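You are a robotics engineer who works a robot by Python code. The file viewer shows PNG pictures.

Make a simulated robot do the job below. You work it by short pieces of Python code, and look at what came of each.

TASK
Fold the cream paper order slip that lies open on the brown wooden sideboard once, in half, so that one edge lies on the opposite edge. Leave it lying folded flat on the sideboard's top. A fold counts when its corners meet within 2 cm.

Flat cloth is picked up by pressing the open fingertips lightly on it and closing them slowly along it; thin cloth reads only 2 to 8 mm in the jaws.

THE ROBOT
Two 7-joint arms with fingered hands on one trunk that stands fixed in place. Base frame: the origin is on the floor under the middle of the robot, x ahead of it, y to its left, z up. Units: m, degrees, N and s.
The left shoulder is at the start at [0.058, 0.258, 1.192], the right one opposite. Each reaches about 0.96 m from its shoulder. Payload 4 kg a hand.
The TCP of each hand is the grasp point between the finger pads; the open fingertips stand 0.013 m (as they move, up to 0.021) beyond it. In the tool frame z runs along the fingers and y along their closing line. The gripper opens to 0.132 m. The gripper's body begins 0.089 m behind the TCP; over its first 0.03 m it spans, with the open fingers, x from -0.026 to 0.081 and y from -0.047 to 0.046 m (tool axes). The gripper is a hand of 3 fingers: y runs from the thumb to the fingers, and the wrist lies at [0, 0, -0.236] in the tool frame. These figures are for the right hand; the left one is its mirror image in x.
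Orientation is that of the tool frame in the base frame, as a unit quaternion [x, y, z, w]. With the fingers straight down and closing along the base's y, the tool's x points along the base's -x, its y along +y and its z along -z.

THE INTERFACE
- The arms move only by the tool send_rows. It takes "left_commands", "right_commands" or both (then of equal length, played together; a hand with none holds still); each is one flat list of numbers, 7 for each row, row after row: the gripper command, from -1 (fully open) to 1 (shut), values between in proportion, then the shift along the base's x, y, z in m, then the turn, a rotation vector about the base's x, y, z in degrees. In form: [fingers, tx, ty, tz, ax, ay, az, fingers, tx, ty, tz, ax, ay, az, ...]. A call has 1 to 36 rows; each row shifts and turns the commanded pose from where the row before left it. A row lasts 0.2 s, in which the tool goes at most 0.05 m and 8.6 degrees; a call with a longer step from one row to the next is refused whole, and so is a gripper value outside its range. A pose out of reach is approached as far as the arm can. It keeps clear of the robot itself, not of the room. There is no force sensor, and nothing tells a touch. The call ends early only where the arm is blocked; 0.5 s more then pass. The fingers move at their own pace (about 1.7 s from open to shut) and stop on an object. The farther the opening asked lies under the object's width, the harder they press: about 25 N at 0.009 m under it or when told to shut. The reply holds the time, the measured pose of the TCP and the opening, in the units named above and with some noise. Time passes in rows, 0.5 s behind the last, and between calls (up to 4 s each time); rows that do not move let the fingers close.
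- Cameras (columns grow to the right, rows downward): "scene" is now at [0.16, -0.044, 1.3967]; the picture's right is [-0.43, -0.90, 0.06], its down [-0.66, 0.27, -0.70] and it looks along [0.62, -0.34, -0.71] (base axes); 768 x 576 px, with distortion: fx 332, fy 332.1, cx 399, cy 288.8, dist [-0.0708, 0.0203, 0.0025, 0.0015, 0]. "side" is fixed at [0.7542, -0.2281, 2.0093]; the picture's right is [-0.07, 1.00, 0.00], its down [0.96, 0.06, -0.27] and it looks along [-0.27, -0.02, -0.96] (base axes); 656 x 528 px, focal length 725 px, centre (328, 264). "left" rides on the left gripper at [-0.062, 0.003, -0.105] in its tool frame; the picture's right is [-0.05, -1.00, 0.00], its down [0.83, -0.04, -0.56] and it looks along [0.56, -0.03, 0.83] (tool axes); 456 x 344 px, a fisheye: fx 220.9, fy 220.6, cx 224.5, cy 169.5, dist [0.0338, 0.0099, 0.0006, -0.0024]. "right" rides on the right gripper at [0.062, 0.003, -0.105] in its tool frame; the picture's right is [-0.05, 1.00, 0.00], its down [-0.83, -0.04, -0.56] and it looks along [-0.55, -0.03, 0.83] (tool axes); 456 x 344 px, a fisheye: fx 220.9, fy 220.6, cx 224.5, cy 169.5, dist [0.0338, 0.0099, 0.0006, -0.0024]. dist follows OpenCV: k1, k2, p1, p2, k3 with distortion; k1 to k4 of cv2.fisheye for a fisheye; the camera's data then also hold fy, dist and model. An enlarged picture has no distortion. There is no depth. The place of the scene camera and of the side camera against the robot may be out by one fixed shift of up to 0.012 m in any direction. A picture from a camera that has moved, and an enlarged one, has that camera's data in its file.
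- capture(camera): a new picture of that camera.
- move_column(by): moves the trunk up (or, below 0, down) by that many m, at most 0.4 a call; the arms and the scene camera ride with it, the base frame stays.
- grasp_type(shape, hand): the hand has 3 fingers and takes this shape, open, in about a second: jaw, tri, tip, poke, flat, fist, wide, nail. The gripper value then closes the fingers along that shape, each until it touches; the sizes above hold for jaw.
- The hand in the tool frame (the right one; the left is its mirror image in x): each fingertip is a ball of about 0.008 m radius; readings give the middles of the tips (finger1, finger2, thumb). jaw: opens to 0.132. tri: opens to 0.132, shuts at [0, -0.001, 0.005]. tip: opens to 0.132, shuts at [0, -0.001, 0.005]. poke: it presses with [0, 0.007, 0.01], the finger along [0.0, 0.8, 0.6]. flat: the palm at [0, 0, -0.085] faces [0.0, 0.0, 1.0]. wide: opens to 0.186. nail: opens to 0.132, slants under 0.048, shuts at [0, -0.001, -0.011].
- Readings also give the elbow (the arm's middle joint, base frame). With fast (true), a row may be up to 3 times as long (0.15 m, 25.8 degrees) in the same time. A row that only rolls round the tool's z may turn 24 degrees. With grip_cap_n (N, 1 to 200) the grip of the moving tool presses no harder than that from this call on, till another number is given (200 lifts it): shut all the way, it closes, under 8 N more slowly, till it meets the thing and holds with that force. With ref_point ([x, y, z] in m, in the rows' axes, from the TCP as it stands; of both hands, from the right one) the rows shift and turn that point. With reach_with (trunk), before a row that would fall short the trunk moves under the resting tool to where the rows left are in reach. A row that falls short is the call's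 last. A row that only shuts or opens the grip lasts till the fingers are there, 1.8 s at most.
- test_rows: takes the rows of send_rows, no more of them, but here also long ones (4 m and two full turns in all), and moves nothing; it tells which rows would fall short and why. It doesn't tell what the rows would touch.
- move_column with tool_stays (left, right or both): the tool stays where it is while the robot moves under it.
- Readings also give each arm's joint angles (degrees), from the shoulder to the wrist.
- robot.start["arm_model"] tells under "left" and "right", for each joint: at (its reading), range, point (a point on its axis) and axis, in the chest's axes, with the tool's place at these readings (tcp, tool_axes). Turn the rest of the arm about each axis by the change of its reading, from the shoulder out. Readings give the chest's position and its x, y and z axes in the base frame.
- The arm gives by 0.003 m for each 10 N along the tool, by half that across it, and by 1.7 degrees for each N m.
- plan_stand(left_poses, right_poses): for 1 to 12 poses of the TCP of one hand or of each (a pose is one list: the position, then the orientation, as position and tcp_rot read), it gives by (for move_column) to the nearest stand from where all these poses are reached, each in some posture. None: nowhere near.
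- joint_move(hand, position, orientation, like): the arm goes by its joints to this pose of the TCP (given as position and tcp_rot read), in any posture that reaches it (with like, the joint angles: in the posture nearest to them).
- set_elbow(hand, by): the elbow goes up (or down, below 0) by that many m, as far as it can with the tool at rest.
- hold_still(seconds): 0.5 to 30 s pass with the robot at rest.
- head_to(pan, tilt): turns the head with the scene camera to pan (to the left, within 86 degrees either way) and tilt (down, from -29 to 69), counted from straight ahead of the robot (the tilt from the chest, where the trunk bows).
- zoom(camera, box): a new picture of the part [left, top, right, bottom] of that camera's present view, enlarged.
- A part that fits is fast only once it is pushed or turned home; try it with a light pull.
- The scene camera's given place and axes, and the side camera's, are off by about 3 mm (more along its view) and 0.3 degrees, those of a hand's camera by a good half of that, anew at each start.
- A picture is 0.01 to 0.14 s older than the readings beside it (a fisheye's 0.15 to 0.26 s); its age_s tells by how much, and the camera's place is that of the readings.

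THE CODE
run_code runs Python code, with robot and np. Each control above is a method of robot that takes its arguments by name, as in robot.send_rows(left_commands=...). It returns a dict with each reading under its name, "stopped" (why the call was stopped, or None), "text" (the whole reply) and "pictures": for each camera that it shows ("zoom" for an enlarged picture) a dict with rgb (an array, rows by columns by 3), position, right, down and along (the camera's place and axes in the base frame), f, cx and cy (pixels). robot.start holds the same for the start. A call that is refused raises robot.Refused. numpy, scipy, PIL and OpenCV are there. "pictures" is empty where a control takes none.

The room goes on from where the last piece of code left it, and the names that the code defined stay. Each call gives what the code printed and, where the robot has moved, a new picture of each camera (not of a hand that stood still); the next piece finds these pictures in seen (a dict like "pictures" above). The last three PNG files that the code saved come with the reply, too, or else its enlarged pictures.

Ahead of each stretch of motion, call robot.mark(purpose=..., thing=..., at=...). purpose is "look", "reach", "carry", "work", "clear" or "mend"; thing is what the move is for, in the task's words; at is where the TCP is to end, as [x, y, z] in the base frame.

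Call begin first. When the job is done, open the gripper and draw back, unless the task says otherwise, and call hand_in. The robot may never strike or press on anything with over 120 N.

Request:
begin()

```text
The code runs in /workdir/runs/start0.
t: 0.0
left_position: [0.5664, -0.0101, 1.0769]
left_tcp_rot: [0.0, 1.0, 0.001, 0.0]
left_opening: 0.1318
left_shape: jaw
left_fingertips: [[-0.0113, 0.0744, 0.0049], [0.0117, 0.0736, 0.0053], [0.0001, -0.0746, 0.0043]]
left_joint angles: [90.3, 12.1, -63.1, 93.1, 82.6, -115.3, 167.5]
left_elbow: [0.3932, 0.3041, 1.1574]
right_position: [0.3485, -0.5281, 0.9658]
right_tcp_rot: [0.0, 1.0, 0.0, -0.001]
right_opening: 0.1316
right_shape: jaw
right_fingertips: [[0.0122, 0.0737, 0.0058], [-0.0119, 0.0742, 0.0054], [-0.0001, -0.0743, 0.0041]]
right_joint angles: [15.6, 139.2, -44.5, 116.7, -47.4, 48.4, 76.1]
right_elbow: [0.049, -0.495, 1.4354]
trunk travel left (down, up): [-0.225, 0.237]
chest position: [0.022, -0.0021, 1.1963]
chest axes: [[0.9891, 0.0003, -0.1473], [0.0, 1.0, 0.0019], [0.1473, -0.0018, 0.9891]]
head pan, tilt: [-25.6, 37.7]
at 0 s; pictures: scene, right, left, side
```

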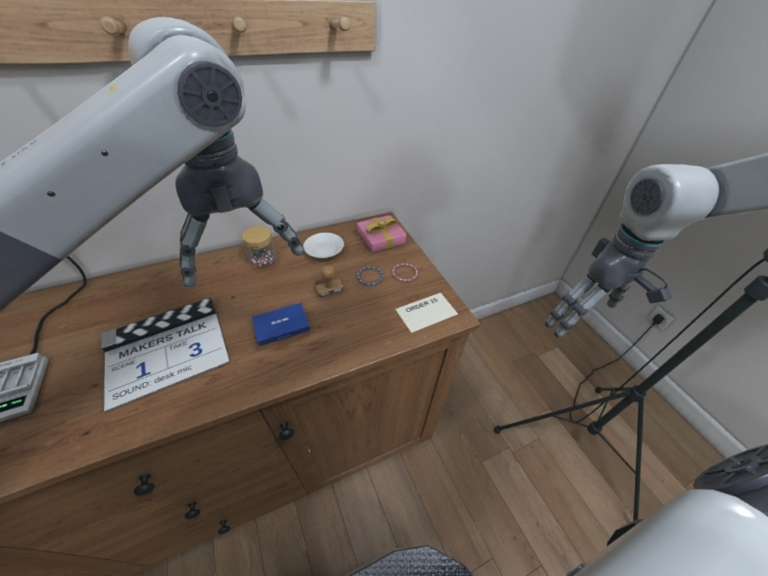

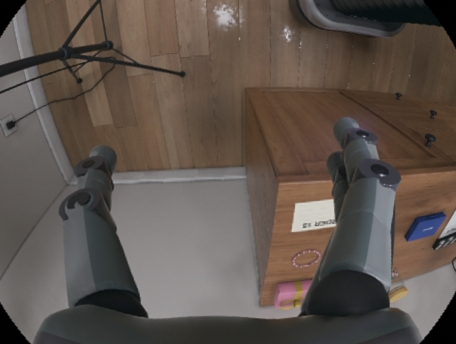

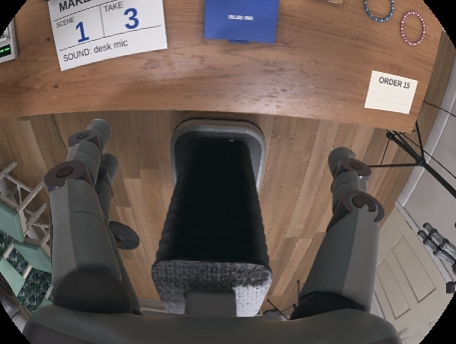

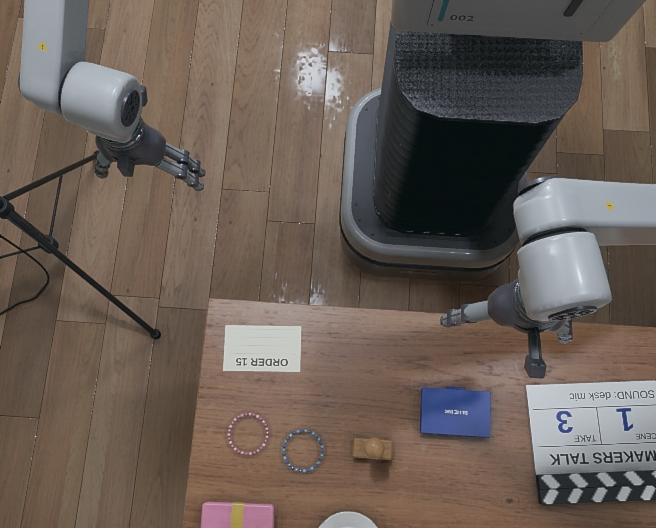

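```python
print(robot.start.keys())
for k,v in robot.start.items():
    if k not in ('pictures','text'): print(k, v)
for c,p in robot.start['pictures'].items():
    print(c, {k:(v if k!='rgb' else v.shape) for k,v in p.items()})
z1=robot.zoom(camera='side', box=[195,285,335,397])
z2=robot.zoom(camera='scene', box=[370,260,498,356])
z3=robot.zoom(camera='left', box=[345,55,445,130])
for z in (z1,z2,z3):
    p=z['pictures']['zoom']; print({k:(v if k!='rgb' else v.shape) for k,v in p.items()})
```

```text
dict_keys(['stopped', 'text', 't', 'left_position', 'left_tcp_rot', 'left_opening', 'left_shape', 'left_fingertips', 'left_joint angles', 'left_elbow', 'right_position', 'right_tcp_rot', 'right_opening', 'right_shape', 'right_fingertips', 'right_joint angles', 'right_elbow', 'trunk travel left (down, up)', 'chest position', 'chest axes', 'head pan, tilt', 'pictures', 'arm_model'])
stopped None
t 0.0
left_position [0.5664, -0.0101, 1.0769]
left_tcp_rot [0.0, 1.0, 0.001, 0.0]
left_opening 0.1318
left_shape jaw
left_fingertips [[-0.0113, 0.0744, 0.0049], [0.0117, 0.0736, 0.0053], [0.0001, -0.0746, 0.0043]]
left_joint angles [90.3, 12.1, -63.1, 93.1, 82.6, -115.3, 167.5]
left_elbow [0.3932, 0.3041, 1.1574]
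right_position [0.3485, -0.5281, 0.9658]
right_tcp_rot [0.0, 1.0, 0.0, -0.001]
right_opening 0.1316
right_shape jaw
right_fingertips [[0.0122, 0.0737, 0.0058], [-0.0119, 0.0742, 0.0054], [-0.0001, -0.0743, 0.0041]]
right_joint angles [15.6, 139.2, -44.5, 116.7, -47.4, 48.4, 76.1]
right_elbow [0.049, -0.495, 1.4354]
trunk travel left (down, up) [-0.225, 0.237]
chest position [0.022, -0.0021, 1.1963]
chest axes [[0.9891, 0.0003, -0.1473], [0.0, 1.0, 0.0019], [0.1473, -0.0018, 0.9891]]
head pan, tilt [-25.6, 37.7]
arm_model {'left': {'at': [90.25, 12.07, -63.09, 93.08, 82.63, -115.32, 167.45], 'range': [[-66.0, 170.0], [-23.0, 147.0], [-147.0, 147.0], [2.0, 144.0], [-164.0, 164.0], [-115.0, 115.0], [-172.0, 172.0]], 'point': [[0.0358, 0.1869, 0.0001], [0.0358, 0.2604, 0.0], [0.1355, 0.2817, 0.0007], [0.3737, 0.3039, 0.0168], [0.4203, 0.204, 0.072], [0.516, -0.005, 0.1966], [0.5243, -0.0052, 0.1422]], 'axis': [[-0.0003, -1.0, 0.0018], [-0.0079, 0.0018, 1.0], [-0.9779, -0.2089, -0.0073], [0.1015, -0.4442, -0.8902], [-0.1298, 0.8812, -0.4545], [-0.9652, -0.2174, -0.1457], [-0.1498, 0.0026, 0.9887]], 'slides': [False, False, False, False, False, False, False], 'tcp': [0.5514, -0.0056, -0.0371], 'tool_axes': [[-0.9887, -0.0001, -0.1498], [0.0003, 1.0, -0.0026], [0.1498, -0.0026, -0.9887]]}, 'right': {'at': [15.59, 139.23, -44.48, 116.67, -47.37, 48.45, 76.1], 'range': [[-66.0, 170.0], [-23.0, 147.0], [-147.0, 147.0], [2.0, 144.0], [-164.0, 164.0], [-115.0, 115.0], [-172.0, 172.0]], 'point': [[0.0357, -0.1824, 0.0008], [0.0357, -0.256, 0.0009], [0.0147, -0.3224, 0.0753], [-0.0088, -0.494, 0.2411], [0.0943, -0.5416, 0.1931], [0.3167, -0.5246, 0.0568], [0.325, -0.5247, 0.0024]], 'axis': [[-0.0003, -1.0, 0.0018], [-0.9623, -0.0002, -0.272], [-0.2062, -0.6516, 0.73], [0.5477, 0.5414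, 0.6379], [0.8172, -0.1823, -0.5468], [0.2387, 0.9705, 0.0332], [0.1495, -0.003, -0.9888]], 'slides': [False, False, False, False, False, False, False], 'tcp': [0.3521, -0.5253, -0.1769], 'tool_axes': [[-0.9888, 0.0008, -0.1495], [0.0012, 1.0, -0.0028], [0.1495, -0.003, -0.9888]]}}
scene {'position': array([ 0.16  , -0.044 ,  1.3967]), 'right': array([-0.4275, -0.9019,  0.062 ]), 'down': array([-0.6624,  0.2658, -0.7004]), 'along': array([ 0.6152, -0.3404, -0.7111]), 'f': 332.0, 'cx': 399.0, 'cy': 288.8, 'fy': 332.1, 'dist': array([-0.0708,  0.0203,  0.0025,  0.0015,  0.    ]), 'model': 'radial', 'age_s': 0.085, 'rgb': (576, 768, 3)}
right {'position': array([ 0.2858, -0.5246,  1.0706]), 'right': array([5.280e-02, 9.986e-01, 5.000e-04]), 'down': array([ 0.8313, -0.0443,  0.554 ]), 'along': array([ 0.5533, -0.0289, -0.8324]), 'f': 220.9, 'cx': 224.5, 'cy': 169.5, 'fy': 220.6, 'dist': array([ 0.0338,  0.0099,  0.0006, -0.0024]), 'model': 'fisheye', 'age_s': 0.218, 'rgb': (344, 456, 3)}
left {'position': array([ 0.6277, -0.0063,  1.1803]), 'right': array([ 0.0531, -0.9985, -0.0014]), 'down': array([-0.8314, -0.0451,  0.5537]), 'along': array([-0.553 , -0.0283, -0.8327]), 'f': 220.9, 'cx': 224.5, 'cy': 169.5, 'fy': 220.6, 'dist': array([ 0.0338,  0.0099,  0.0006, -0.0024]), 'model': 'fisheye', 'age_s': 0.22, 'rgb': (344, 456, 3)}
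side {'position': array([ 0.7542, -0.2281,  2.0093]), 'right': array([-0.0668,  0.9978,  0.    ]), 'down': array([ 0.961 ,  0.0644, -0.269 ]), 'along': array([-0.2684, -0.018 , -0.9631]), 'f': 725.3, 'cx': 328.0, 'cy': 264.0, 'age_s': 0.084, 'rgb': (528, 656, 3)}
{'position': array([ 0.7542, -0.2281,  2.0093]), 'right': array([-0.0668,  0.9978,  0.    ]), 'down': array([ 0.961 ,  0.0644, -0.269 ]), 'along': array([-0.2684, -0.018 , -0.9631]), 'f': 3398.7, 'cx': 623.2, 'cy': -96.8, 'age_s': 0.084, 'rgb': (528, 656, 3)}
{'position': array([ 0.16  , -0.044 ,  1.3967]), 'right': array([-0.4275, -0.9019,  0.062 ]), 'down': array([-0.6624,  0.2658, -0.7004]), 'along': array([ 0.6152, -0.3404, -0.7111]), 'f': 1978.8, 'cx': 173.7, 'cy': 173.1, 'age_s': 0.085, 'rgb': (576, 768, 3)}
{'position': array([ 0.6277, -0.0063,  1.1803]), 'right': array([ 0.0531, -0.9985, -0.0014]), 'down': array([-0.8314, -0.0451,  0.5537]), 'along': array([-0.553 , -0.0283, -0.8327]), 'f': 444.2, 'cx': -269.2, 'cy': 460.4, 'age_s': 0.22, 'rgb': (456, 456, 3)}
at 0 s; pictures: 002_zoom.png, 003_zoom.png, 004_zoom.png
```

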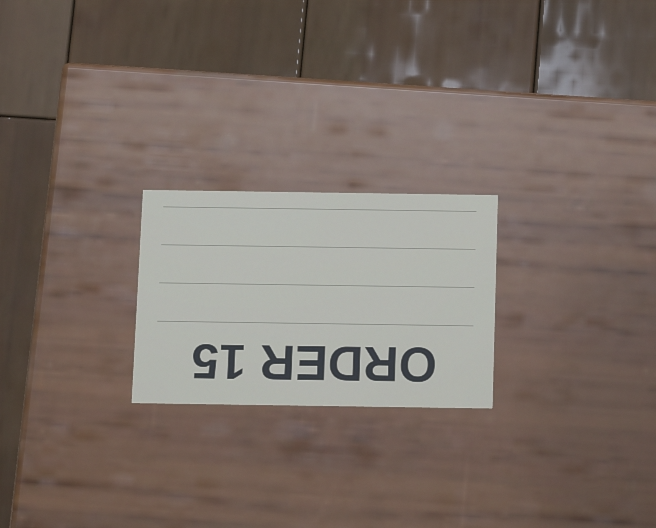

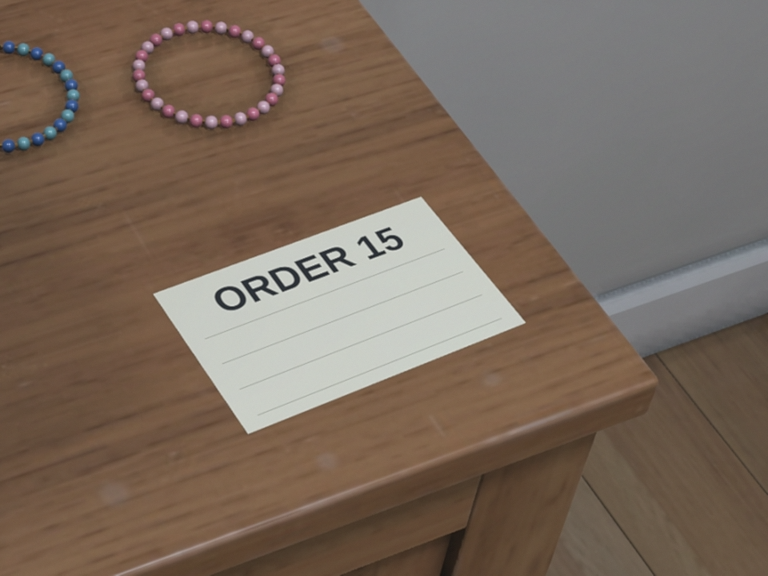

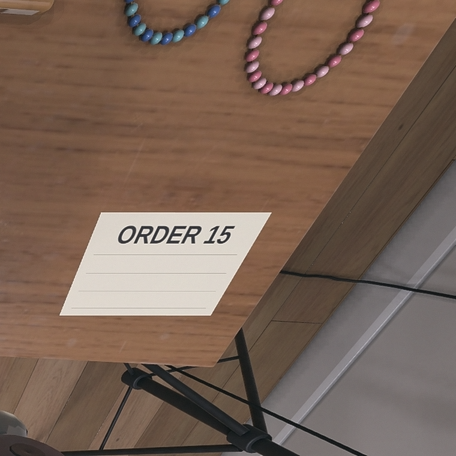

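```python
z4=robot.zoom(camera='right', box=[265,165,365,245])
import cv2
def ray(p,u,v):
    if p.get('model')=='fisheye':
        K=np.array([[p['f'],0,p['cx']],[0,p['fy'],p['cy']],[0,0,1]])
        x,y=cv2.fisheye.undistortPoints(np.array([[[u,v]]],float),K,np.array(p['dist'],float))[0,0]
    elif p.get('model')=='radial':
        K=np.array([[p['f'],0,p['cx']],[0,p['fy'],p['cy']],[0,0,1]])
        x,y=cv2.undistortPoints(np.array([[[u,v]]],float),K,np.array(p['dist'],float))[0,0]
    else:
        x=(u-p['cx'])/p['f']; y=(v-p['cy'])/p['f']
    d=np.array(p['along'])+x*np.array(p['right'])+y*np.array(p['down'])
    return np.array(p['position'],float), d/np.linalg.norm(d)
def tri(rs):
    A=np.zeros((3,3));b=np.zeros(3)
    for o,d in rs:
        M=np.eye(3)-np.outer(d,d);A+=M;b+=M@o
    X=np.linalg.solve(A,b)
    return X,[round(float(np.linalg.norm(np.cross(X-o,d))),4) for o,d in rs]
def onz(p,u,v,z):
    o,d=ray(p,u,v); return o+d*(z-o[2])/d[2]
def proj(p,X):
    X=np.array(X,float)-np.array(p['position'])
    c=np.array([X@p['right'],X@p['down'],X@p['along']])
    if p.get('model')=='fisheye':
        K=np.array([[p['f'],0,p['cx']],[0,p['fy'],p['cy']],[0,0,1]])
        return cv2.fisheye.projectPoints(c.reshape(1,1,3),np.zeros(3),np.zeros(3),K,np.array(p['dist'],float))[0].ravel()
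    if p.get('model')=='radial':
        K=np.array([[p['f'],0,p['cx']],[0,p['fy'],p['cy']],[0,0,1]])
        return cv2.projectPoints(c.reshape(1,1,3),np.zeros(3),np.zeros(3),K,np.array(p['dist'],float))[0].ravel()
    return np.array([p['cx']+p['f']*c[0]/c[2],p['cy']+p['f']*c[1]/c[2]])
P1,P2,P3,P4=[z['pictures']['zoom'] for z in (z1,z2,z3,z4)]
# corners: near-right, near-left, far-left, far-right, table corner
side=[(143,190),(498,195.5),(492.5,408.5),(132,403),(66,64)]
scene=[(525.5,323),(248,434),(153.5,293.5),(421.5,197),(656,378)]
left=[(211.5,316),(59.5,315),(101,212),(272,212),(216,366)]
for a,b,c in zip(side,scene,left):
    print(tri([ray(P1,*a),ray(P2,*b),ray(P3,*c)]), tri([ray(P1,*a),ray(P2,*b)])[0], tri([ray(P2,*b),ray(P3,*c)])[0])
```

```text
(array([ 0.54097037, -0.41621939,  0.80580096]), [0.0039, 0.0042, 0.0049]) [ 0.53825362 -0.41481232  0.81453173] [ 0.54413554 -0.42034417  0.8009811 ]
(array([ 0.53481709, -0.28903202,  0.80614999]), [0.0043, 0.0048, 0.0054]) [ 0.53176528 -0.28886536  0.81546971] [ 0.53808659 -0.29217778  0.80101817]
(array([ 0.61042722, -0.28491261,  0.80676019]), [0.0037, 0.0051, 0.0055]) [ 0.60716609 -0.28533156  0.81504414] [ 0.61436311 -0.28846943  0.8009337 ]
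(array([ 0.61694571, -0.41225746,  0.80548784]), [0.0038, 0.0048, 0.0053]) [ 0.61362182 -0.41127438  0.81402358] [ 0.62120673 -0.4175828   0.79943369]
(array([ 0.49763408, -0.44905433,  0.80558776]), [0.0049, 0.004, 0.0054]) [ 0.49472118 -0.446721    0.81539731] [ 0.50101944 -0.45381136  0.80026952]
at 0 s; pictures: 005_zoom.png
```

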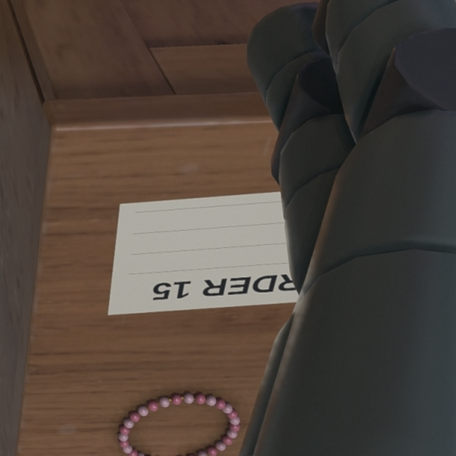

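```python
right=[(120,204),None,None,(108,314.5),(50,127)]
for a,b,c,d in zip(side,scene,left,right):
    if d is None: continue
    print(tri([ray(P3,*c),ray(P4,*d)]))
from scipy.optimize import least_squares
from scipy.spatial.transform import Rotation as Rot
def cam_mod(p,sh,rv):
    q=dict(p);R=Rot.from_rotvec(rv).as_matrix()
    q['position']=np.array(p['position'])+sh
    for k in('right','down','along'): q[k]=R@np.array(p[k])
    return q
def res(x):
    z=x[0];pts=np.c_[x[1:9].reshape(4,2),np.full(4,z)]
    sh=x[9:12];c=x[12:].reshape(4,6)
    r=list(sh/0.007)
    for i,(P,obs) in enumerate(zip((P1,P2,P3,P4),(side,scene,left,right))):
        s=0.003 if i<2 else 0.0018; a=np.radians(.3 if i<2 else .18)
        r+=list(c[i,:3]/s)+list(c[i,3:]/a)
        q=cam_mod(P,c[i,:3]+(sh if i<2 else 0),c[i,3:])
        for X,o in zip(pts,obs[:4]):
            if o is not None: r+=list((proj(q,X)-o)/1.0)
    return r
x0=np.r_[.806,.541,-.416,.535,-.289,.61,-.285,.617,-.412,np.zeros(27)]
s=least_squares(res,x0)
print(s.x[:12].round(4), s.cost); print(s.x[12:].reshape(4,6).round(4))
print(np.sqrt(np.diag(np.linalg.inv(s.jac.T@s.jac)))[:12].round(4))
pts=s.x[1:9].reshape(4,2); print([np.linalg.norm(pts[i]-pts[(i+1)%4]) for i in range(4)])
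zz=robot.zoom(camera='side', box=[170,270,520,528])
zz=robot.zoom(camera='scene', box=[520,220,700,355])
zz=robot.zoom(camera='scene', box=[140,150,340,300])
```

```text
(array([ 0.54307202, -0.41596295,  0.80024105]), [0.0004, 0.0004])
(array([ 0.61968625, -0.41174334,  0.79958601]), [0.0004, 0.0004])
(array([ 0.49937346, -0.45106241,  0.79795326]), [0.0008, 0.0008])
[ 8.001e-01  5.434e-01 -4.155e-01  5.369e-01 -2.881e-01  6.131e-01
 -2.842e-01  6.196e-01 -4.116e-01 -1.000e-04  4.000e-03 -2.800e-03] 2.1261057970209625
[[ 0.0011 -0.0008 -0.0007 -0.0025 -0.0046  0.0001]
 [-0.0011  0.0015  0.0002  0.0004  0.0026  0.0032]
 [-0.0001 -0.0003 -0.0002  0.0004 -0.0003 -0.0006]
 [ 0.0001  0.      0.0003  0.0001 -0.0006 -0.    ]]
[0.0023 0.0019 0.0018 0.0019 0.0017 0.0019 0.0017 0.002  0.0018 0.0036
 0.0036 0.0044]
[np.float64(0.12764229116115502), np.float64(0.07626430977703369), np.float64(0.12754988408095042), np.float64(0.0762548105225559)]
at 0 s; pictures: 006_zoom.png, 007_zoom.png, 008_zoom.png
```

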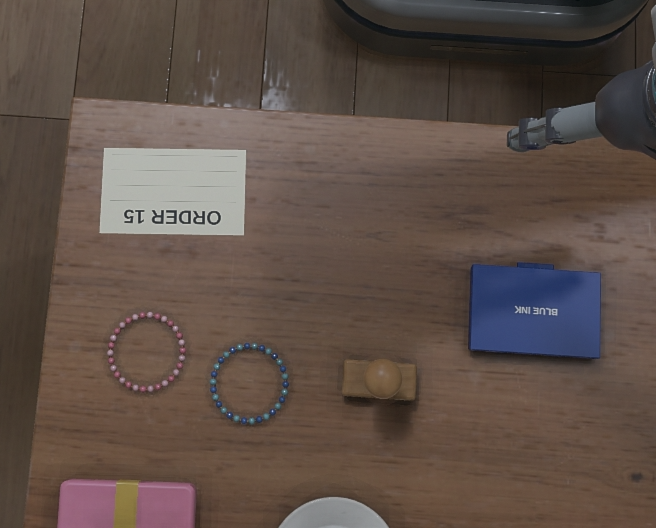

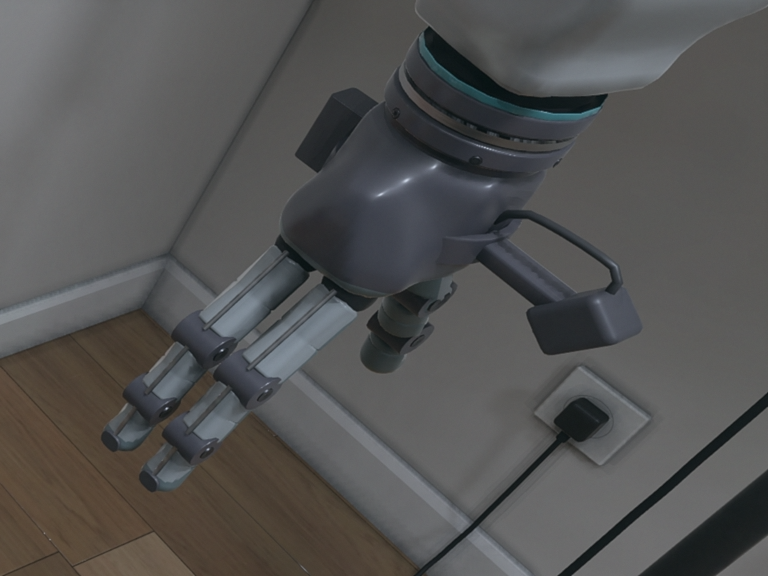

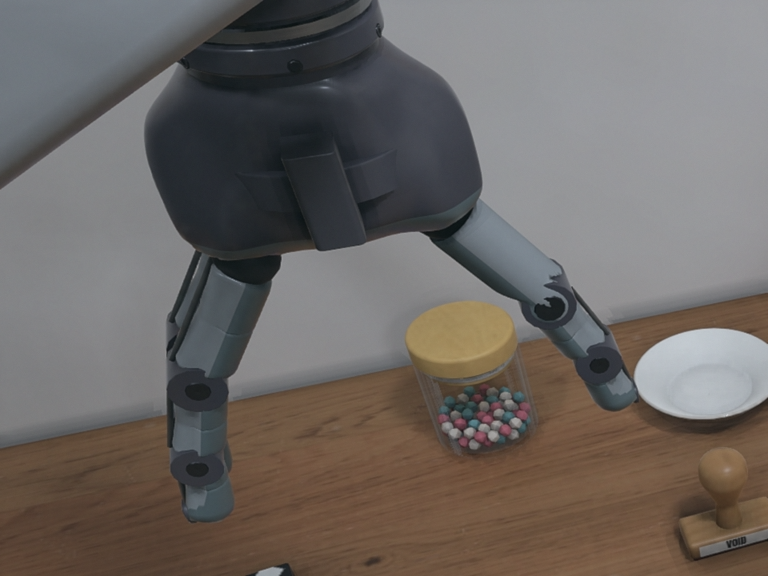

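```python
S=robot.start['pictures']
c=s.x[12:].reshape(4,6); sh=s.x[9:12]
CAL={'side':(c[0,:3]+sh,c[0,3:]),'scene':(c[1,:3]+sh,c[1,3:])}
def cal(p,name): return cam_mod(p,*CAL[name]) if name in CAL else p
Q1=cal(P1,'side');Q2=cal(P2,'scene')
ZT=0.800
print('right edge side',[onz(Q1,*u,ZT).round(4) for u in [(64,66),(45,250),(27,400),(10,520)]])
print('front edge side',[onz(Q1,*u,ZT).round(4) for u in [(66,64),(300,77),(650,101)]])
print('right edge scene',[onz(Q2,*u,ZT).round(4) for u in [(656,378),(598,297),(358,0)]])
print('right edge left',[onz(P3,*u,ZT).round(4) for u in [(216,366),(282,270),(455,17)]])
Sd=cal(S['side'],'side');Sc=cal(S['scene'],'scene')
for n,u in dict(pink=(248,434),blue=(303,451),stamp=(373,448),ink1=(421,388),ink2=(490,437),clap=(527,385)).items(): print(n,onz(Sd,*u,ZT+.005).round(3))
print('foot',tri([ray(Sd,156,334),ray(Sc,498,429),ray(S['right'],183,74)]))
print('hub',tri([ray(Sd,4,208),ray(Sc,637,393),ray(S['right'],66,53)]))
print('hub2',tri([ray(Sc,594,429),ray(S['right'],108,45)]))
import PIL.Image as Im
z=robot.zoom(camera='scene', box=[468,150,768,550])
z=robot.zoom(camera='right', box=[0,0,200,150])
```

```text
right edge side [array([ 0.4998, -0.4491,  0.8   ]), array([ 0.5673, -0.4484,  0.8   ]), array([ 0.621 , -0.4488,  0.8   ]), array([ 0.6632, -0.45  ,  0.8   ])]
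front edge side [array([ 0.499 , -0.4485,  0.8   ]), array([ 0.4982, -0.3631,  0.8   ]), array([ 0.4986, -0.2358,  0.8   ])]
right edge scene [array([ 0.5   , -0.4482,  0.8   ]), array([ 0.544 , -0.4504,  0.8   ]), array([ 0.7411, -0.4481,  0.8   ])]
right edge left [array([ 0.5005, -0.4495,  0.8   ]), array([ 0.5813, -0.4491,  0.8   ]), array([ 0.7273, -0.4479,  0.8   ])]
pink [ 0.719 -0.36   0.805]
blue [ 0.739 -0.27   0.805]
stamp [ 0.727 -0.158  0.805]
ink1 [ 0.627 -0.084  0.805]
ink2 [0.698 0.029 0.805]
clap [0.61  0.089 0.805]
foot (array([ 0.44015321, -0.7307837 ,  0.01008468]), [0.0019, 0.0021, 0.0027])
hub (array([ 0.24881559, -0.99654601,  0.46331037]), [0.0017, 0.0031, 0.0021])
hub2 (array([ 0.24639986, -0.99754113,  0.17489502]), [0.0005, 0.0005])
at 0 s; pictures: 009_zoom.png, 010_zoom.png
```

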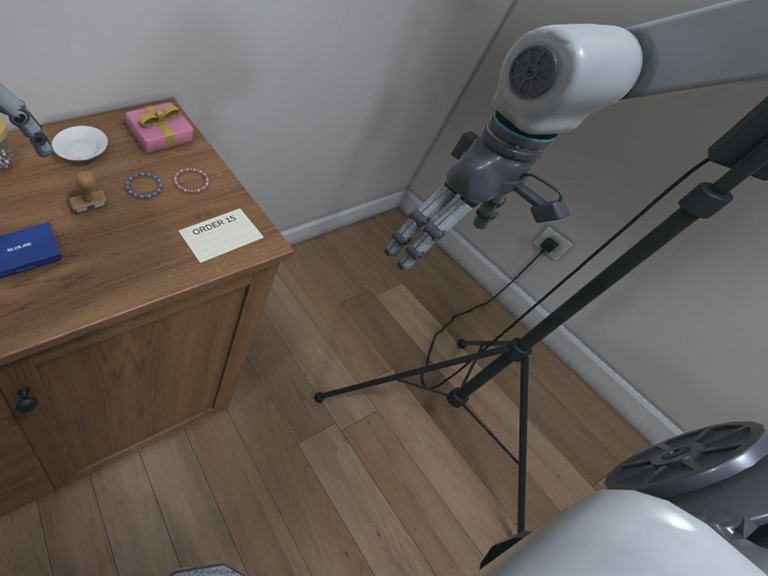

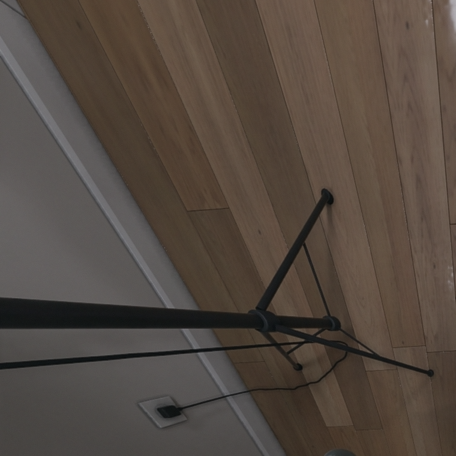

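```python
def Rr(e,yaw=2.9):
    e=np.radians(e); z=np.array([0,np.cos(e),-np.sin(e)]); x=np.array([-1.,0,0]); y=np.cross(z,x)
    return Rot.from_euler('z',yaw,degrees=True)*Rot.from_matrix(np.c_[x,y,z])
def pose(p,R): return [float(v) for v in p]+[float(v) for v in R.as_quat()]
def tcp_for(pt,R,loc): return np.array(pt)-R.apply(loc)
FING=np.array([0,0.074,0.005])
rp=[pose(tcp_for([.58,-.378,.808],Rr(55),FING),Rr(55)),pose(tcp_for([.575,-.438,.808],Rr(55),FING),Rr(55)),
    pose([.575,-.467,.805],Rr(20)),pose([.575,-.33,.93],Rr(100)),pose([.575,-.33,.82],Rr(35))]
lp=[pose([.575,-.28,.815],Rr(120)),pose([.60,-.28,.815],Rr(120))]
print(robot.plan_stand(left_poses=lp,right_poses=rp)['text'])
for q in rp: print(robot.plan_stand(right_poses=[q])['text'])
def rows_between(p0,R0,p1,R1,g,n=None):
    dp=np.array(p1)-p0; rv=(R1*R0.inv()).as_rotvec(degrees=True)
    if n is None: n=int(max(1,np.ceil(np.linalg.norm(dp)/.045),np.ceil(np.linalg.norm(rv)/8)))
    return [[g,*(dp/n),*(rv/n)] for _ in range(n)]
p=np.array(robot.start['right_position']);R=Rot.from_quat(robot.start['right_tcp_rot'])
rows=[]
for q in rp:
    p1=np.array(q[:3]);R1=Rot.from_quat(q[3:]); rows+=rows_between(p,R,p1,R1,-1,n=2); p,R=p1,R1
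print(robot.test_rows(right_commands=[float(v) for r in rows for v in r])['text'])
```

```text
by: -0.2
by: -0.2
by: -0.2
by: -0.2
by: 0.0
by: -0.1
right hand would fall short: row 6 (row 6: joint 3 at its end (1 is at the shoulder); short by 0.019 m and 15.0 degrees; another posture of the arm reaches the last pose; with reach_with the robot looks for a place from which the rows are in reach)
right fingertips at the last pose, as now bent (base frame): [[0.559, -0.284, 0.879], [0.583, -0.283, 0.879], [0.575, -0.37, 0.758]]
at 0 s; pictures: scene, side
```

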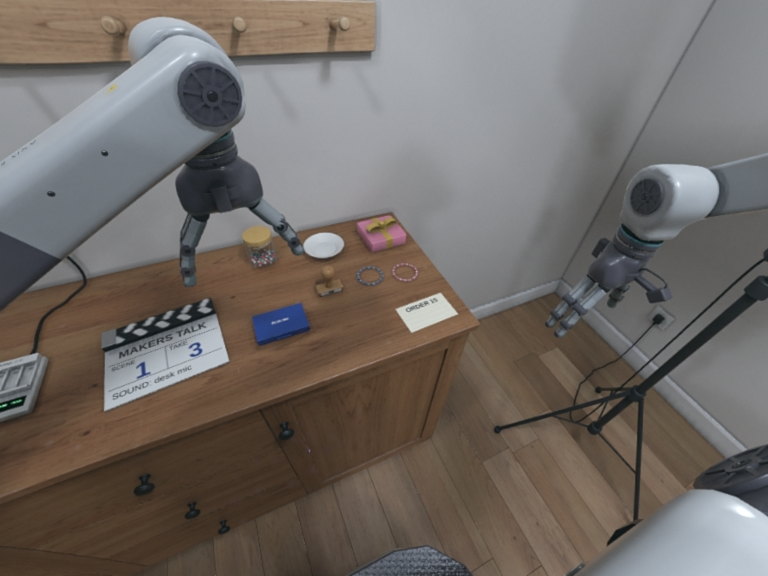

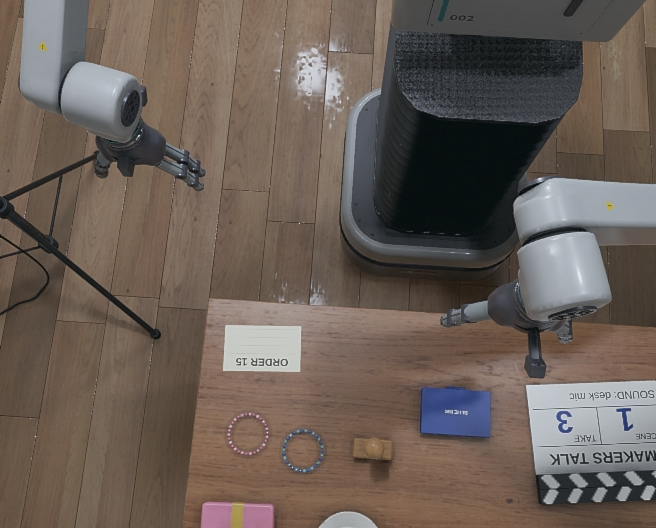

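```python
def show(r):
    for k in r:
        if k not in('pictures','text','arm_model'): print(k,r[k])
robot.mark(purpose='reach',thing='cream paper order slip',at=[0.3485,-0.5281,0.9658])
r=robot.move_column(by=-0.18,tool_stays='right'); print(r['text'])
print(robot.plan_stand(left_poses=lp,right_poses=rp)['text'])
p=np.array(r['right_position']);R=Rot.from_quat(r['right_tcp_rot'])
rows=[]
for q in rp:
    p1=np.array(q[:3]);R1=Rot.from_quat(q[3:]); rows+=rows_between(p,R,p1,R1,-1,n=2); p,R=p1,R1
print(robot.test_rows(right_commands=[float(v) for r_ in rows for v in r_])['text'])
```

```text
t: 3.4
left_position: [0.5996, -0.0109, 0.8117]
left_tcp_rot: [0.002, 0.997, 0.004, -0.076]
left_opening: 0.1319
left_shape: jaw
left_fingertips: [[-0.0125, 0.076, 0.0048], [0.0117, 0.0736, 0.0053], [-0.0001, -0.0766, 0.0042]]
left_joint angles: [101.0, 13.6, -62.6, 99.8, 88.6, -117.0, 174.4]
left_elbow: [0.4797, 0.3142, 0.9023]
right_position: [0.3506, -0.527, 0.9665]
right_tcp_rot: [0.0, 1.0, 0.001, -0.002]
right_opening: 0.1316
right_shape: jaw
right_fingertips: [[0.0122, 0.0737, 0.0058], [-0.0119, 0.0742, 0.0054], [-0.0001, -0.0743, 0.0041]]
right_joint angles: [69.1, 147.2, -41.2, 113.9, -48.7, 89.8, 73.4]
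right_elbow: [-0.0255, -0.4609, 1.1856]
trunk travel left (down, up): [-0.048, 0.414]
chest position: [0.119, -0.003, 0.9878]
chest axes: [[0.9032, 0.001, -0.4291], [-0.0003, 1.0, 0.0019], [0.4291, -0.0016, 0.9032]]
head pan, tilt: [-25.6, 37.7]
stopped: the arm was blocked; the commanded pose is now the measured one
the left hand was carried 0.034 m aside
by: 0.0
every row is in reach
right fingertips at the last pose, as now bent (base frame): [[0.557, -0.285, 0.879], [0.581, -0.283, 0.879], [0.573, -0.37, 0.758]]
at 3 s; pictures: scene, left, side
```

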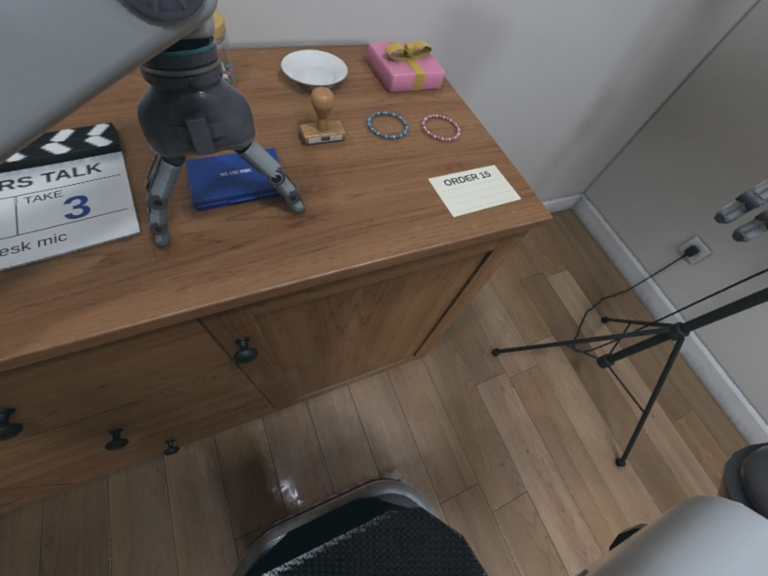

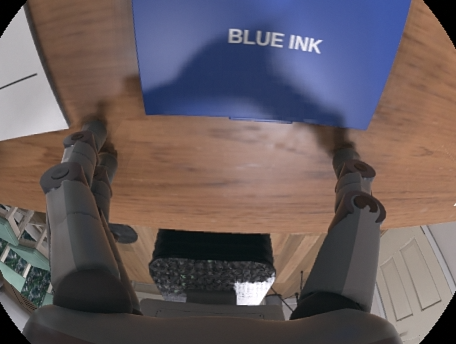

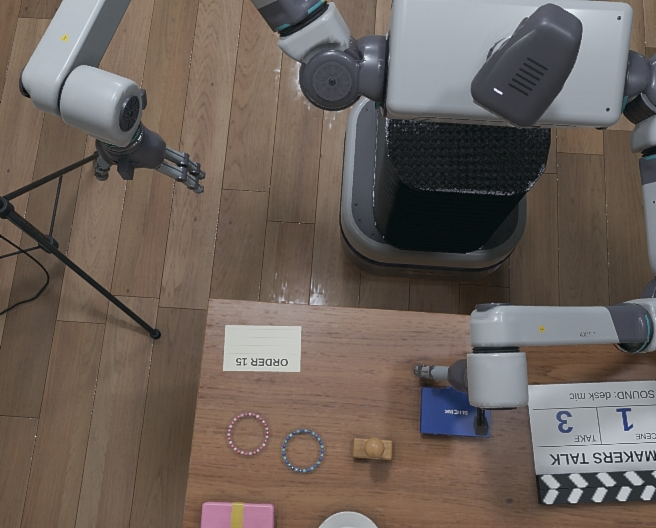

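```python
cur={'left':[np.array(r['left_position']),Rot.from_quat(r['left_tcp_rot']),-1.0],
     'right':[np.array(r['right_position']),Rot.from_quat(r['right_tcp_rot']),-1.0]}
def to_rows(hand,poses):
    p,R,g=cur[hand]; out=[]
    for p1,R1,g1 in poses:
        out+= [float(g1),*map(float,np.array(p1)-p),*map(float,(R1*R.inv()).as_rotvec(degrees=True))]
        p,R=np.array(p1),R1
    return out
def interp(a,b,n):
    p0,R0,g0=a;p1,R1,g1=b; rv=(R1*R0.inv()).as_rotvec()
    return [(np.array(p0)+(np.array(p1)-p0)*t,Rot.from_rotvec(rv*t)*R0,g0+(g1-g0)*t) for t in np.arange(1,n+1)/n]
def path(hand,keys):
    a=tuple(cur[hand]);out=[]
    for p,R,g,n in keys:
        b=(np.array(p,float),R,g); out+=interp(a,b,n); a=b
    return out
last=r
def go(test=False,left=None,right=None,**kw):
    global last
    n=max(len(x) for x in (left,right) if x); args={};pp={}
    for h,x in(('left',left),('right',right)):
        if x:
            x=list(x)+[x[-1]]*(n-len(x)); pp[h]=x; args[h+'_commands']=to_rows(h,x)
    if test:
        t=robot.test_rows(**args); print(t['text']); return t
    t=robot.send_rows(**args,**kw); last=t
    for h in pp:
        if t['stopped']: cur[h]=[np.array(t[h+'_position']),Rot.from_quat(t[h+'_tcp_rot']),pp[h][-1][2]]
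        else: cur[h]=[np.array(pp[h][-1][0]),pp[h][-1][1],pp[h][-1][2]]
    print(t['text'])
    for h in pp: print(h,'err mm',((np.array(t[h+'_position'])-cur[h][0])*1000).round(1),'deg',(Rot.from_quat(t[h+'_tcp_rot'])*cur[h][1].inv()).as_rotvec(degrees=True).round(2))
    return t
R0=cur['left'][1]
L=path('left',[([.597,-.018,.835],Rot.from_euler('x',-6,degrees=True)*R0,-1,1),([.58,-.06,.885],Rr(115,0),-0.3,3),([.57,-.12,.90],Rr(130,0),0.5,2)])
t=go(test=True,left=L)
for k in (1,2,3,4): go(test=True,left=L[:k])
z=robot.zoom(camera='side', box=[380,330,560,474])
```

```text
every row is in reach
left fingertips at the last pose, as now bent (base frame): [[0.579, -0.066, 0.844], [0.555, -0.067, 0.845], [0.566, -0.181, 0.943]]
every row is in reach
left fingertips at the last pose, as now bent (base frame): [[0.605, 0.057, 0.817], [0.582, 0.055, 0.821], [0.593, -0.094, 0.836]]
every row is in reach
left fingertips at the last pose, as now bent (base frame): [[0.6, 0.041, 0.826], [0.576, 0.039, 0.829], [0.588, -0.107, 0.861]]
every row is in reach
left fingertips at the last pose, as now bent (base frame): [[0.594, 0.024, 0.835], [0.57, 0.023, 0.837], [0.582, -0.119, 0.886]]
every row is in reach
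left fingertips at the last pose, as now bent (base frame): [[0.589, 0.006, 0.845], [0.565, 0.005, 0.846], [0.576, -0.13, 0.911]]
at 3 s; pictures: scene, side, 028_zoom.png
```

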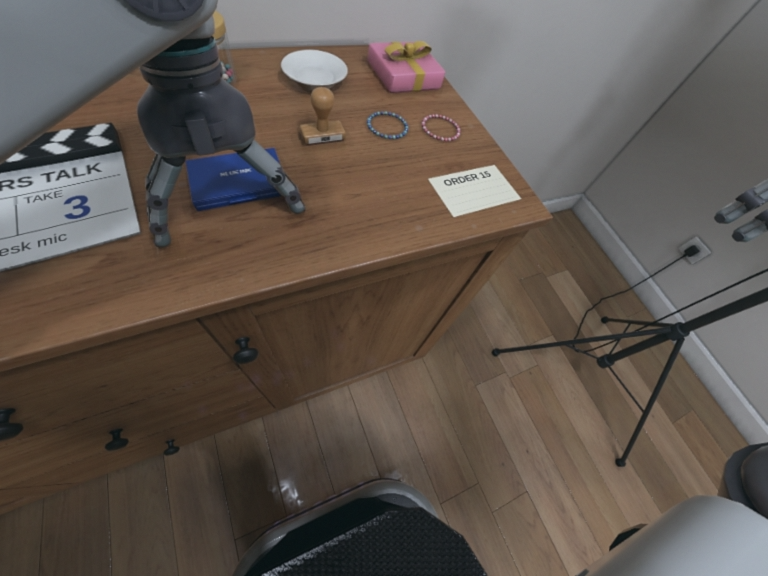

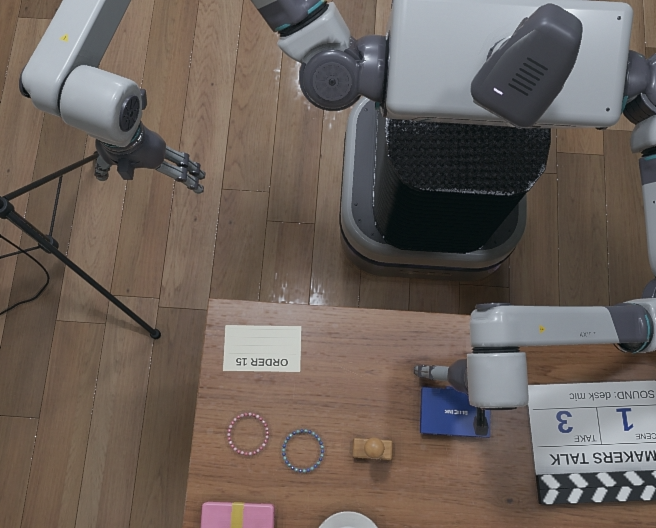

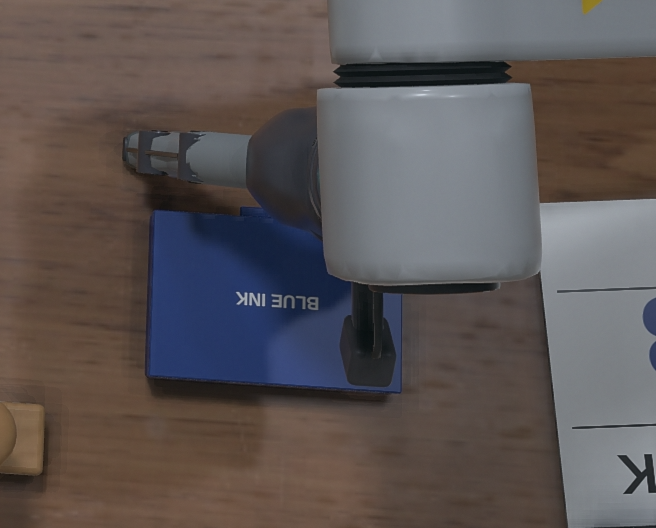

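```python
Rs=Rr(55)
pre=tcp_for([.580,-.378,.822],Rs,FING)
def smooth(a,b,n,lift=0.0):
    p0,R0,g0=a;p1,R1,g1=b; rv=(R1*R0.inv()).as_rotvec(); out=[]
    for t in np.arange(1,n+1)/n:
        u=0.5*t+0.5*(3*t*t-2*t**3)
        out.append((np.array(p0)+(np.array(p1)-p0)*u+np.array([0,0,lift*np.sin(np.pi*u)]),Rot.from_rotvec(rv*u)*R0,g0+(g1-g0)*t))
    return out
Rt=smooth(cur['right'],(pre,Rs,-1),10,lift=0.025)
L=path('left',[([.597,-.018,.835],Rot.from_euler('x',-6,degrees=True)*R0,-1,1),([.58,-.055,.89],Rr(115,0),0,4),([.57,-.10,.905],Rr(130,0),1,5)])
for p,R,g in Rt: print((p+R.apply(FING)).round(3),(p+R.apply([0,-.075,.004])).round(3))
t=go(test=True,left=L,right=Rt)
if 'every row' in t['text']:
    robot.mark(purpose='reach',thing='cream paper order slip',at=[float(v) for v in pre])
    t=go(left=L,right=Rt)
```

```text
[ 0.365 -0.447  0.958] [ 0.366 -0.596  0.953]
[ 0.385 -0.44   0.952] [ 0.386 -0.588  0.939]
[ 0.41  -0.431  0.944] [ 0.411 -0.578  0.922]
[ 0.437 -0.422  0.933] [ 0.439 -0.567  0.9  ]
[ 0.465 -0.412  0.918] [ 0.469 -0.554  0.874]
[ 0.494 -0.403  0.898] [ 0.498 -0.542  0.844]
[ 0.521 -0.395  0.877] [ 0.526 -0.529  0.812]
[ 0.545 -0.388  0.855] [ 0.55  -0.518  0.782]
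[ 0.565 -0.382  0.836] [ 0.571 -0.508  0.756]
[ 0.58  -0.378  0.822] [ 0.586 -0.5    0.737]
every row is in reach
left fingertips at the last pose, as now bent (base frame): [[0.579, -0.046, 0.849], [0.555, -0.047, 0.85], [0.567, -0.161, 0.948]]
right fingertips at the last pose, as now bent (base frame): [[0.564, -0.379, 0.823], [0.588, -0.378, 0.823], [0.582, -0.501, 0.739]]
t: 7.1
left_position: [0.5681, -0.1005, 0.9015]
left_tcp_rot: [0.003, 0.939, -0.343, -0.005]
left_opening: 0.0001
left_shape: jaw
left_fingertips: [[-0.0121, 0.005, 0.0052], [0.0118, 0.0038, 0.0048], [0.0003, -0.0108, 0.0038]]
left_joint angles: [131.7, 32.7, -89.0, 117.2, 111.8, -52.3, 173.2]
left_elbow: [0.4342, 0.4171, 1.0671]
right_position: [0.5788, -0.4433, 0.7857]
right_tcp_rot: [-0.022, 0.953, 0.301, -0.005]
right_opening: 0.1316
right_shape: jaw
right_fingertips: [[0.0122, 0.0737, 0.0058], [-0.0119, 0.0742, 0.0054], [-0.0001, -0.0743, 0.0041]]
right_joint angles: [3.7, 104.2, 4.1, 87.1, -39.7, 78.7, 76.6]
right_elbow: [0.2051, -0.5883, 1.0463]
left joints allow a turn about the tool's z of: [350.0, 0.0]
right joints allow a turn about the tool's z of: [130.0, -250.0]
trunk travel left (down, up): [-0.048, 0.414]
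chest position: [0.1151, -0.0018, 0.9917]
chest axes: [[0.9058, 0.0008, -0.4236], [0.0, 1.0, 0.0018], [0.4236, -0.0016, 0.9058]]
head pan, tilt: [-25.6, 37.7]
left err mm [-1.9 -0.5 -3.5] deg [-0.13  0.42 -0.52]
right err mm [-4.4 -1.9  2. ] deg [ 0.06 -0.21 -0.32]
at 7 s; pictures: scene, right, left, side
```

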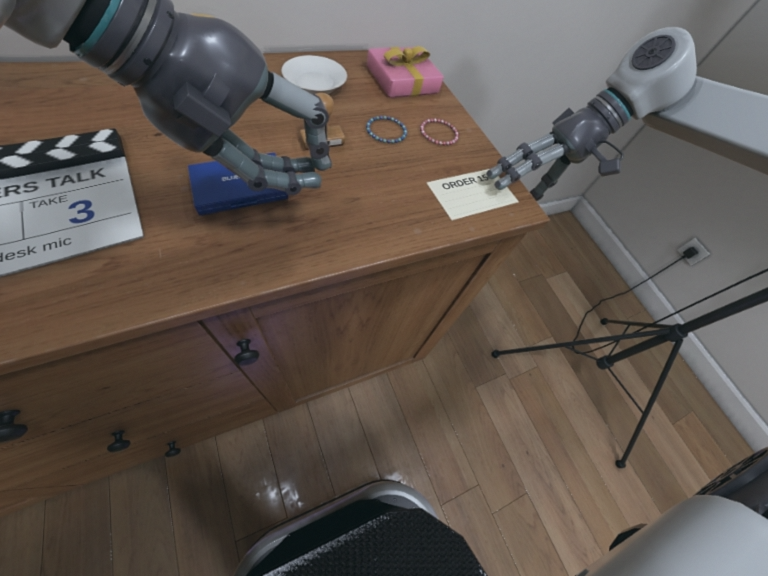

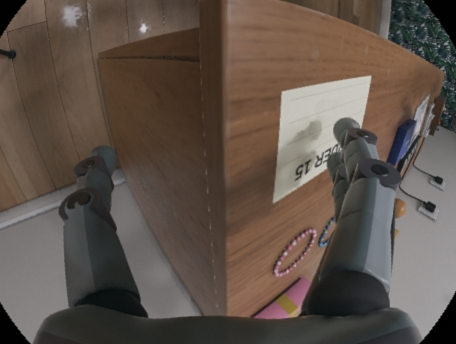

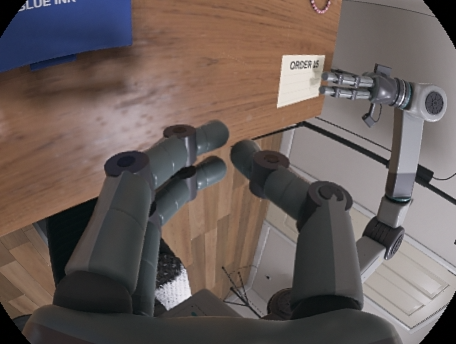

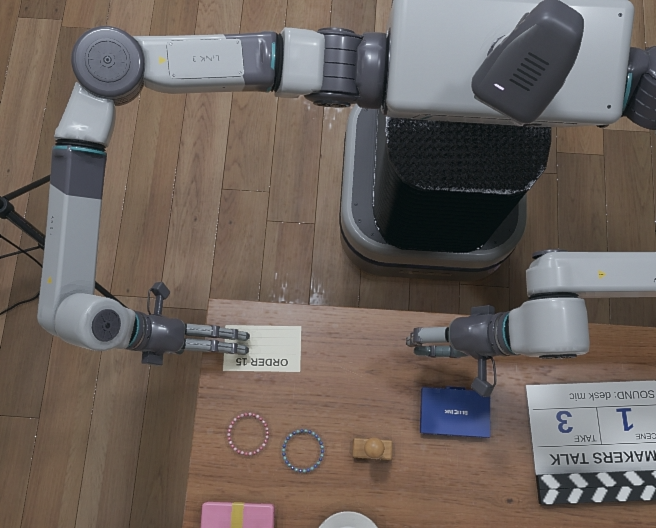

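```python
for h in('left','right'): cur[h][0]=np.array(t[h+'_position']); cur[h][1]=Rot.from_quat(t[h+'_tcp_rot'])
a=robot.zoom(camera='scene', box=[190,70,350,210])
b=robot.zoom(camera='right', box=[255,60,405,220])
d=robot.zoom(camera='scene', box=[420,120,570,232])
PB=b['pictures']['zoom']
C0=np.c_[pts,np.full(4,ZT)]
print([proj(PB,X).round(1) for X in C0])
PD=cal(d['pictures']['zoom'],'scene');print([proj(PD,X).round(1) for X in C0])
```

```text
[array([ 64.4, 146.8]), array([314. ,  77.9]), array([244.3, 269.1]), array([ 40.1, 392.3])]
[array([488.8, 425.5]), array([156.5, 518.6]), array([ 34.1, 332.8]), array([359.4, 260.3])]
at 7 s; pictures: 033_zoom.png, 034_zoom.png, 035_zoom.png
```

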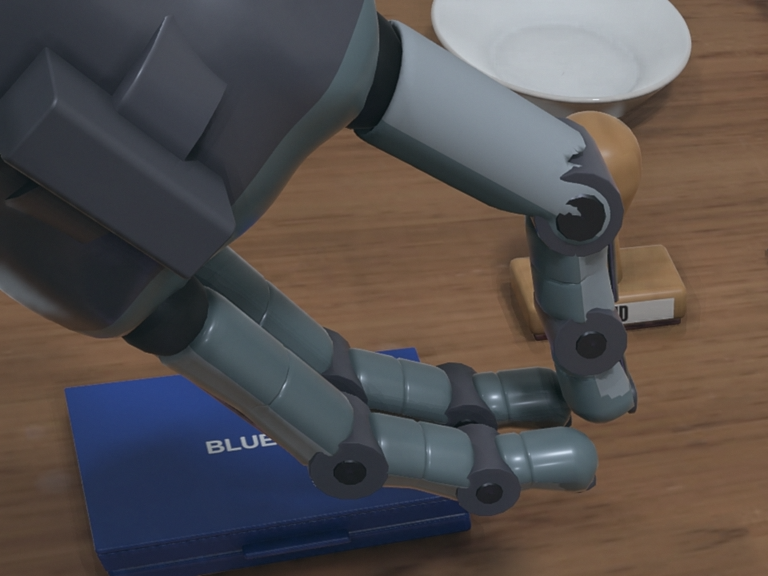

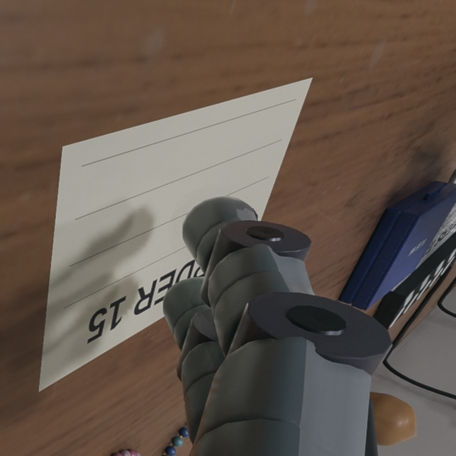

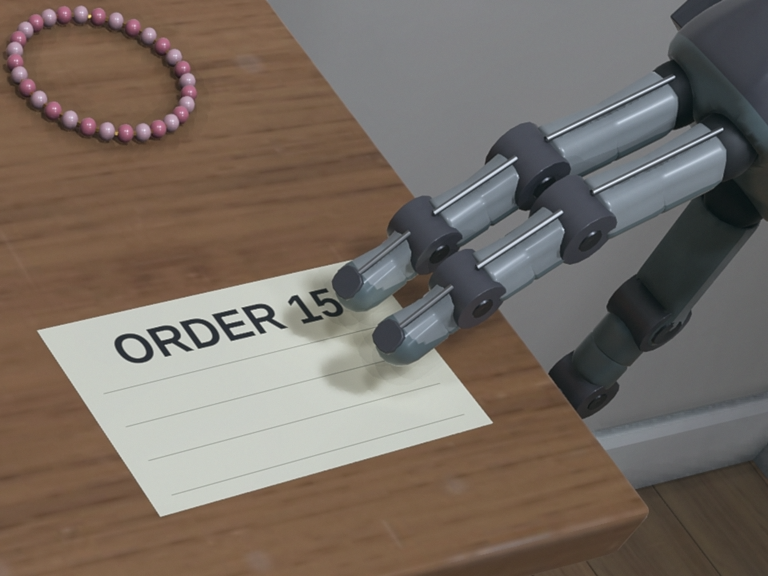

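```python
def tips(t,h):
    R=Rot.from_quat(t[h+'_tcp_rot']); return np.array(t[h+'_position'])+R.apply(t[h+'_fingertips'])
print(tips(t,'right').round(4))
p1=tcp_for([.579,-.378,.8095],Rs,FING); p2=tcp_for([.579,-.378,.8065],Rs,FING)
robot.mark(purpose='reach',thing='cream paper order slip',at=[float(v) for v in p2])
t=go(right=path('right',[(p1,Rs,-1,2),(p2,Rs,-1,2)]))
print(tips(t,'right').round(4))
b=robot.zoom(camera='right', box=[255,60,405,220])
d=robot.zoom(camera='scene', box=[420,120,570,232])
```

```text
[[ 0.5636 -0.3803  0.8232]
 [ 0.5877 -0.379   0.8239]
 [ 0.5817 -0.5017  0.7397]]
t: 8.1
left_position: [0.5669, -0.102, 0.9004]
left_tcp_rot: [0.002, 0.939, -0.344, -0.004]
left_opening: 0.0001
left_shape: jaw
left_fingertips: [[-0.0115, -0.0001, 0.0029], [0.0118, 0.0005, 0.0037], [0.0001, -0.0025, 0.0009]]
left_joint angles: [131.7, 32.8, -89.1, 117.3, 111.7, -52.3, 173.3]
left_elbow: [0.4342, 0.4171, 1.0671]
right_position: [0.5812, -0.4404, 0.768]
right_tcp_rot: [-0.026, 0.954, 0.3, -0.01]
right_opening: 0.1317
right_shape: jaw
right_fingertips: [[0.0121, 0.0748, 0.0044], [-0.0122, 0.0751, 0.005], [-0.0001, -0.0743, 0.0041]]
right_joint angles: [-1.0, 105.8, 5.3, 86.6, -37.8, 76.6, 74.3]
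right_elbow: [0.2142, -0.5862, 1.0485]
right joints allow a turn about the tool's z of: [130.0, -250.0]
trunk travel left (down, up): [-0.048, 0.414]
chest position: [0.1149, -0.0017, 0.9919]
chest axes: [[0.906, 0.0006, -0.4234], [0.0001, 1.0, 0.0016], [0.4234, -0.0015, 0.906]]
head pan, tilt: [-25.6, 37.7]
right err mm [-1.   1.  -0.2] deg [-0.09  0.19  0.29]
[[ 0.5657 -0.3773  0.8073]
 [ 0.5899 -0.3754  0.8068]
 [ 0.5844 -0.4989  0.7221]]
at 8 s; pictures: scene, right, side, 037_zoom.png, 038_zoom.png
```

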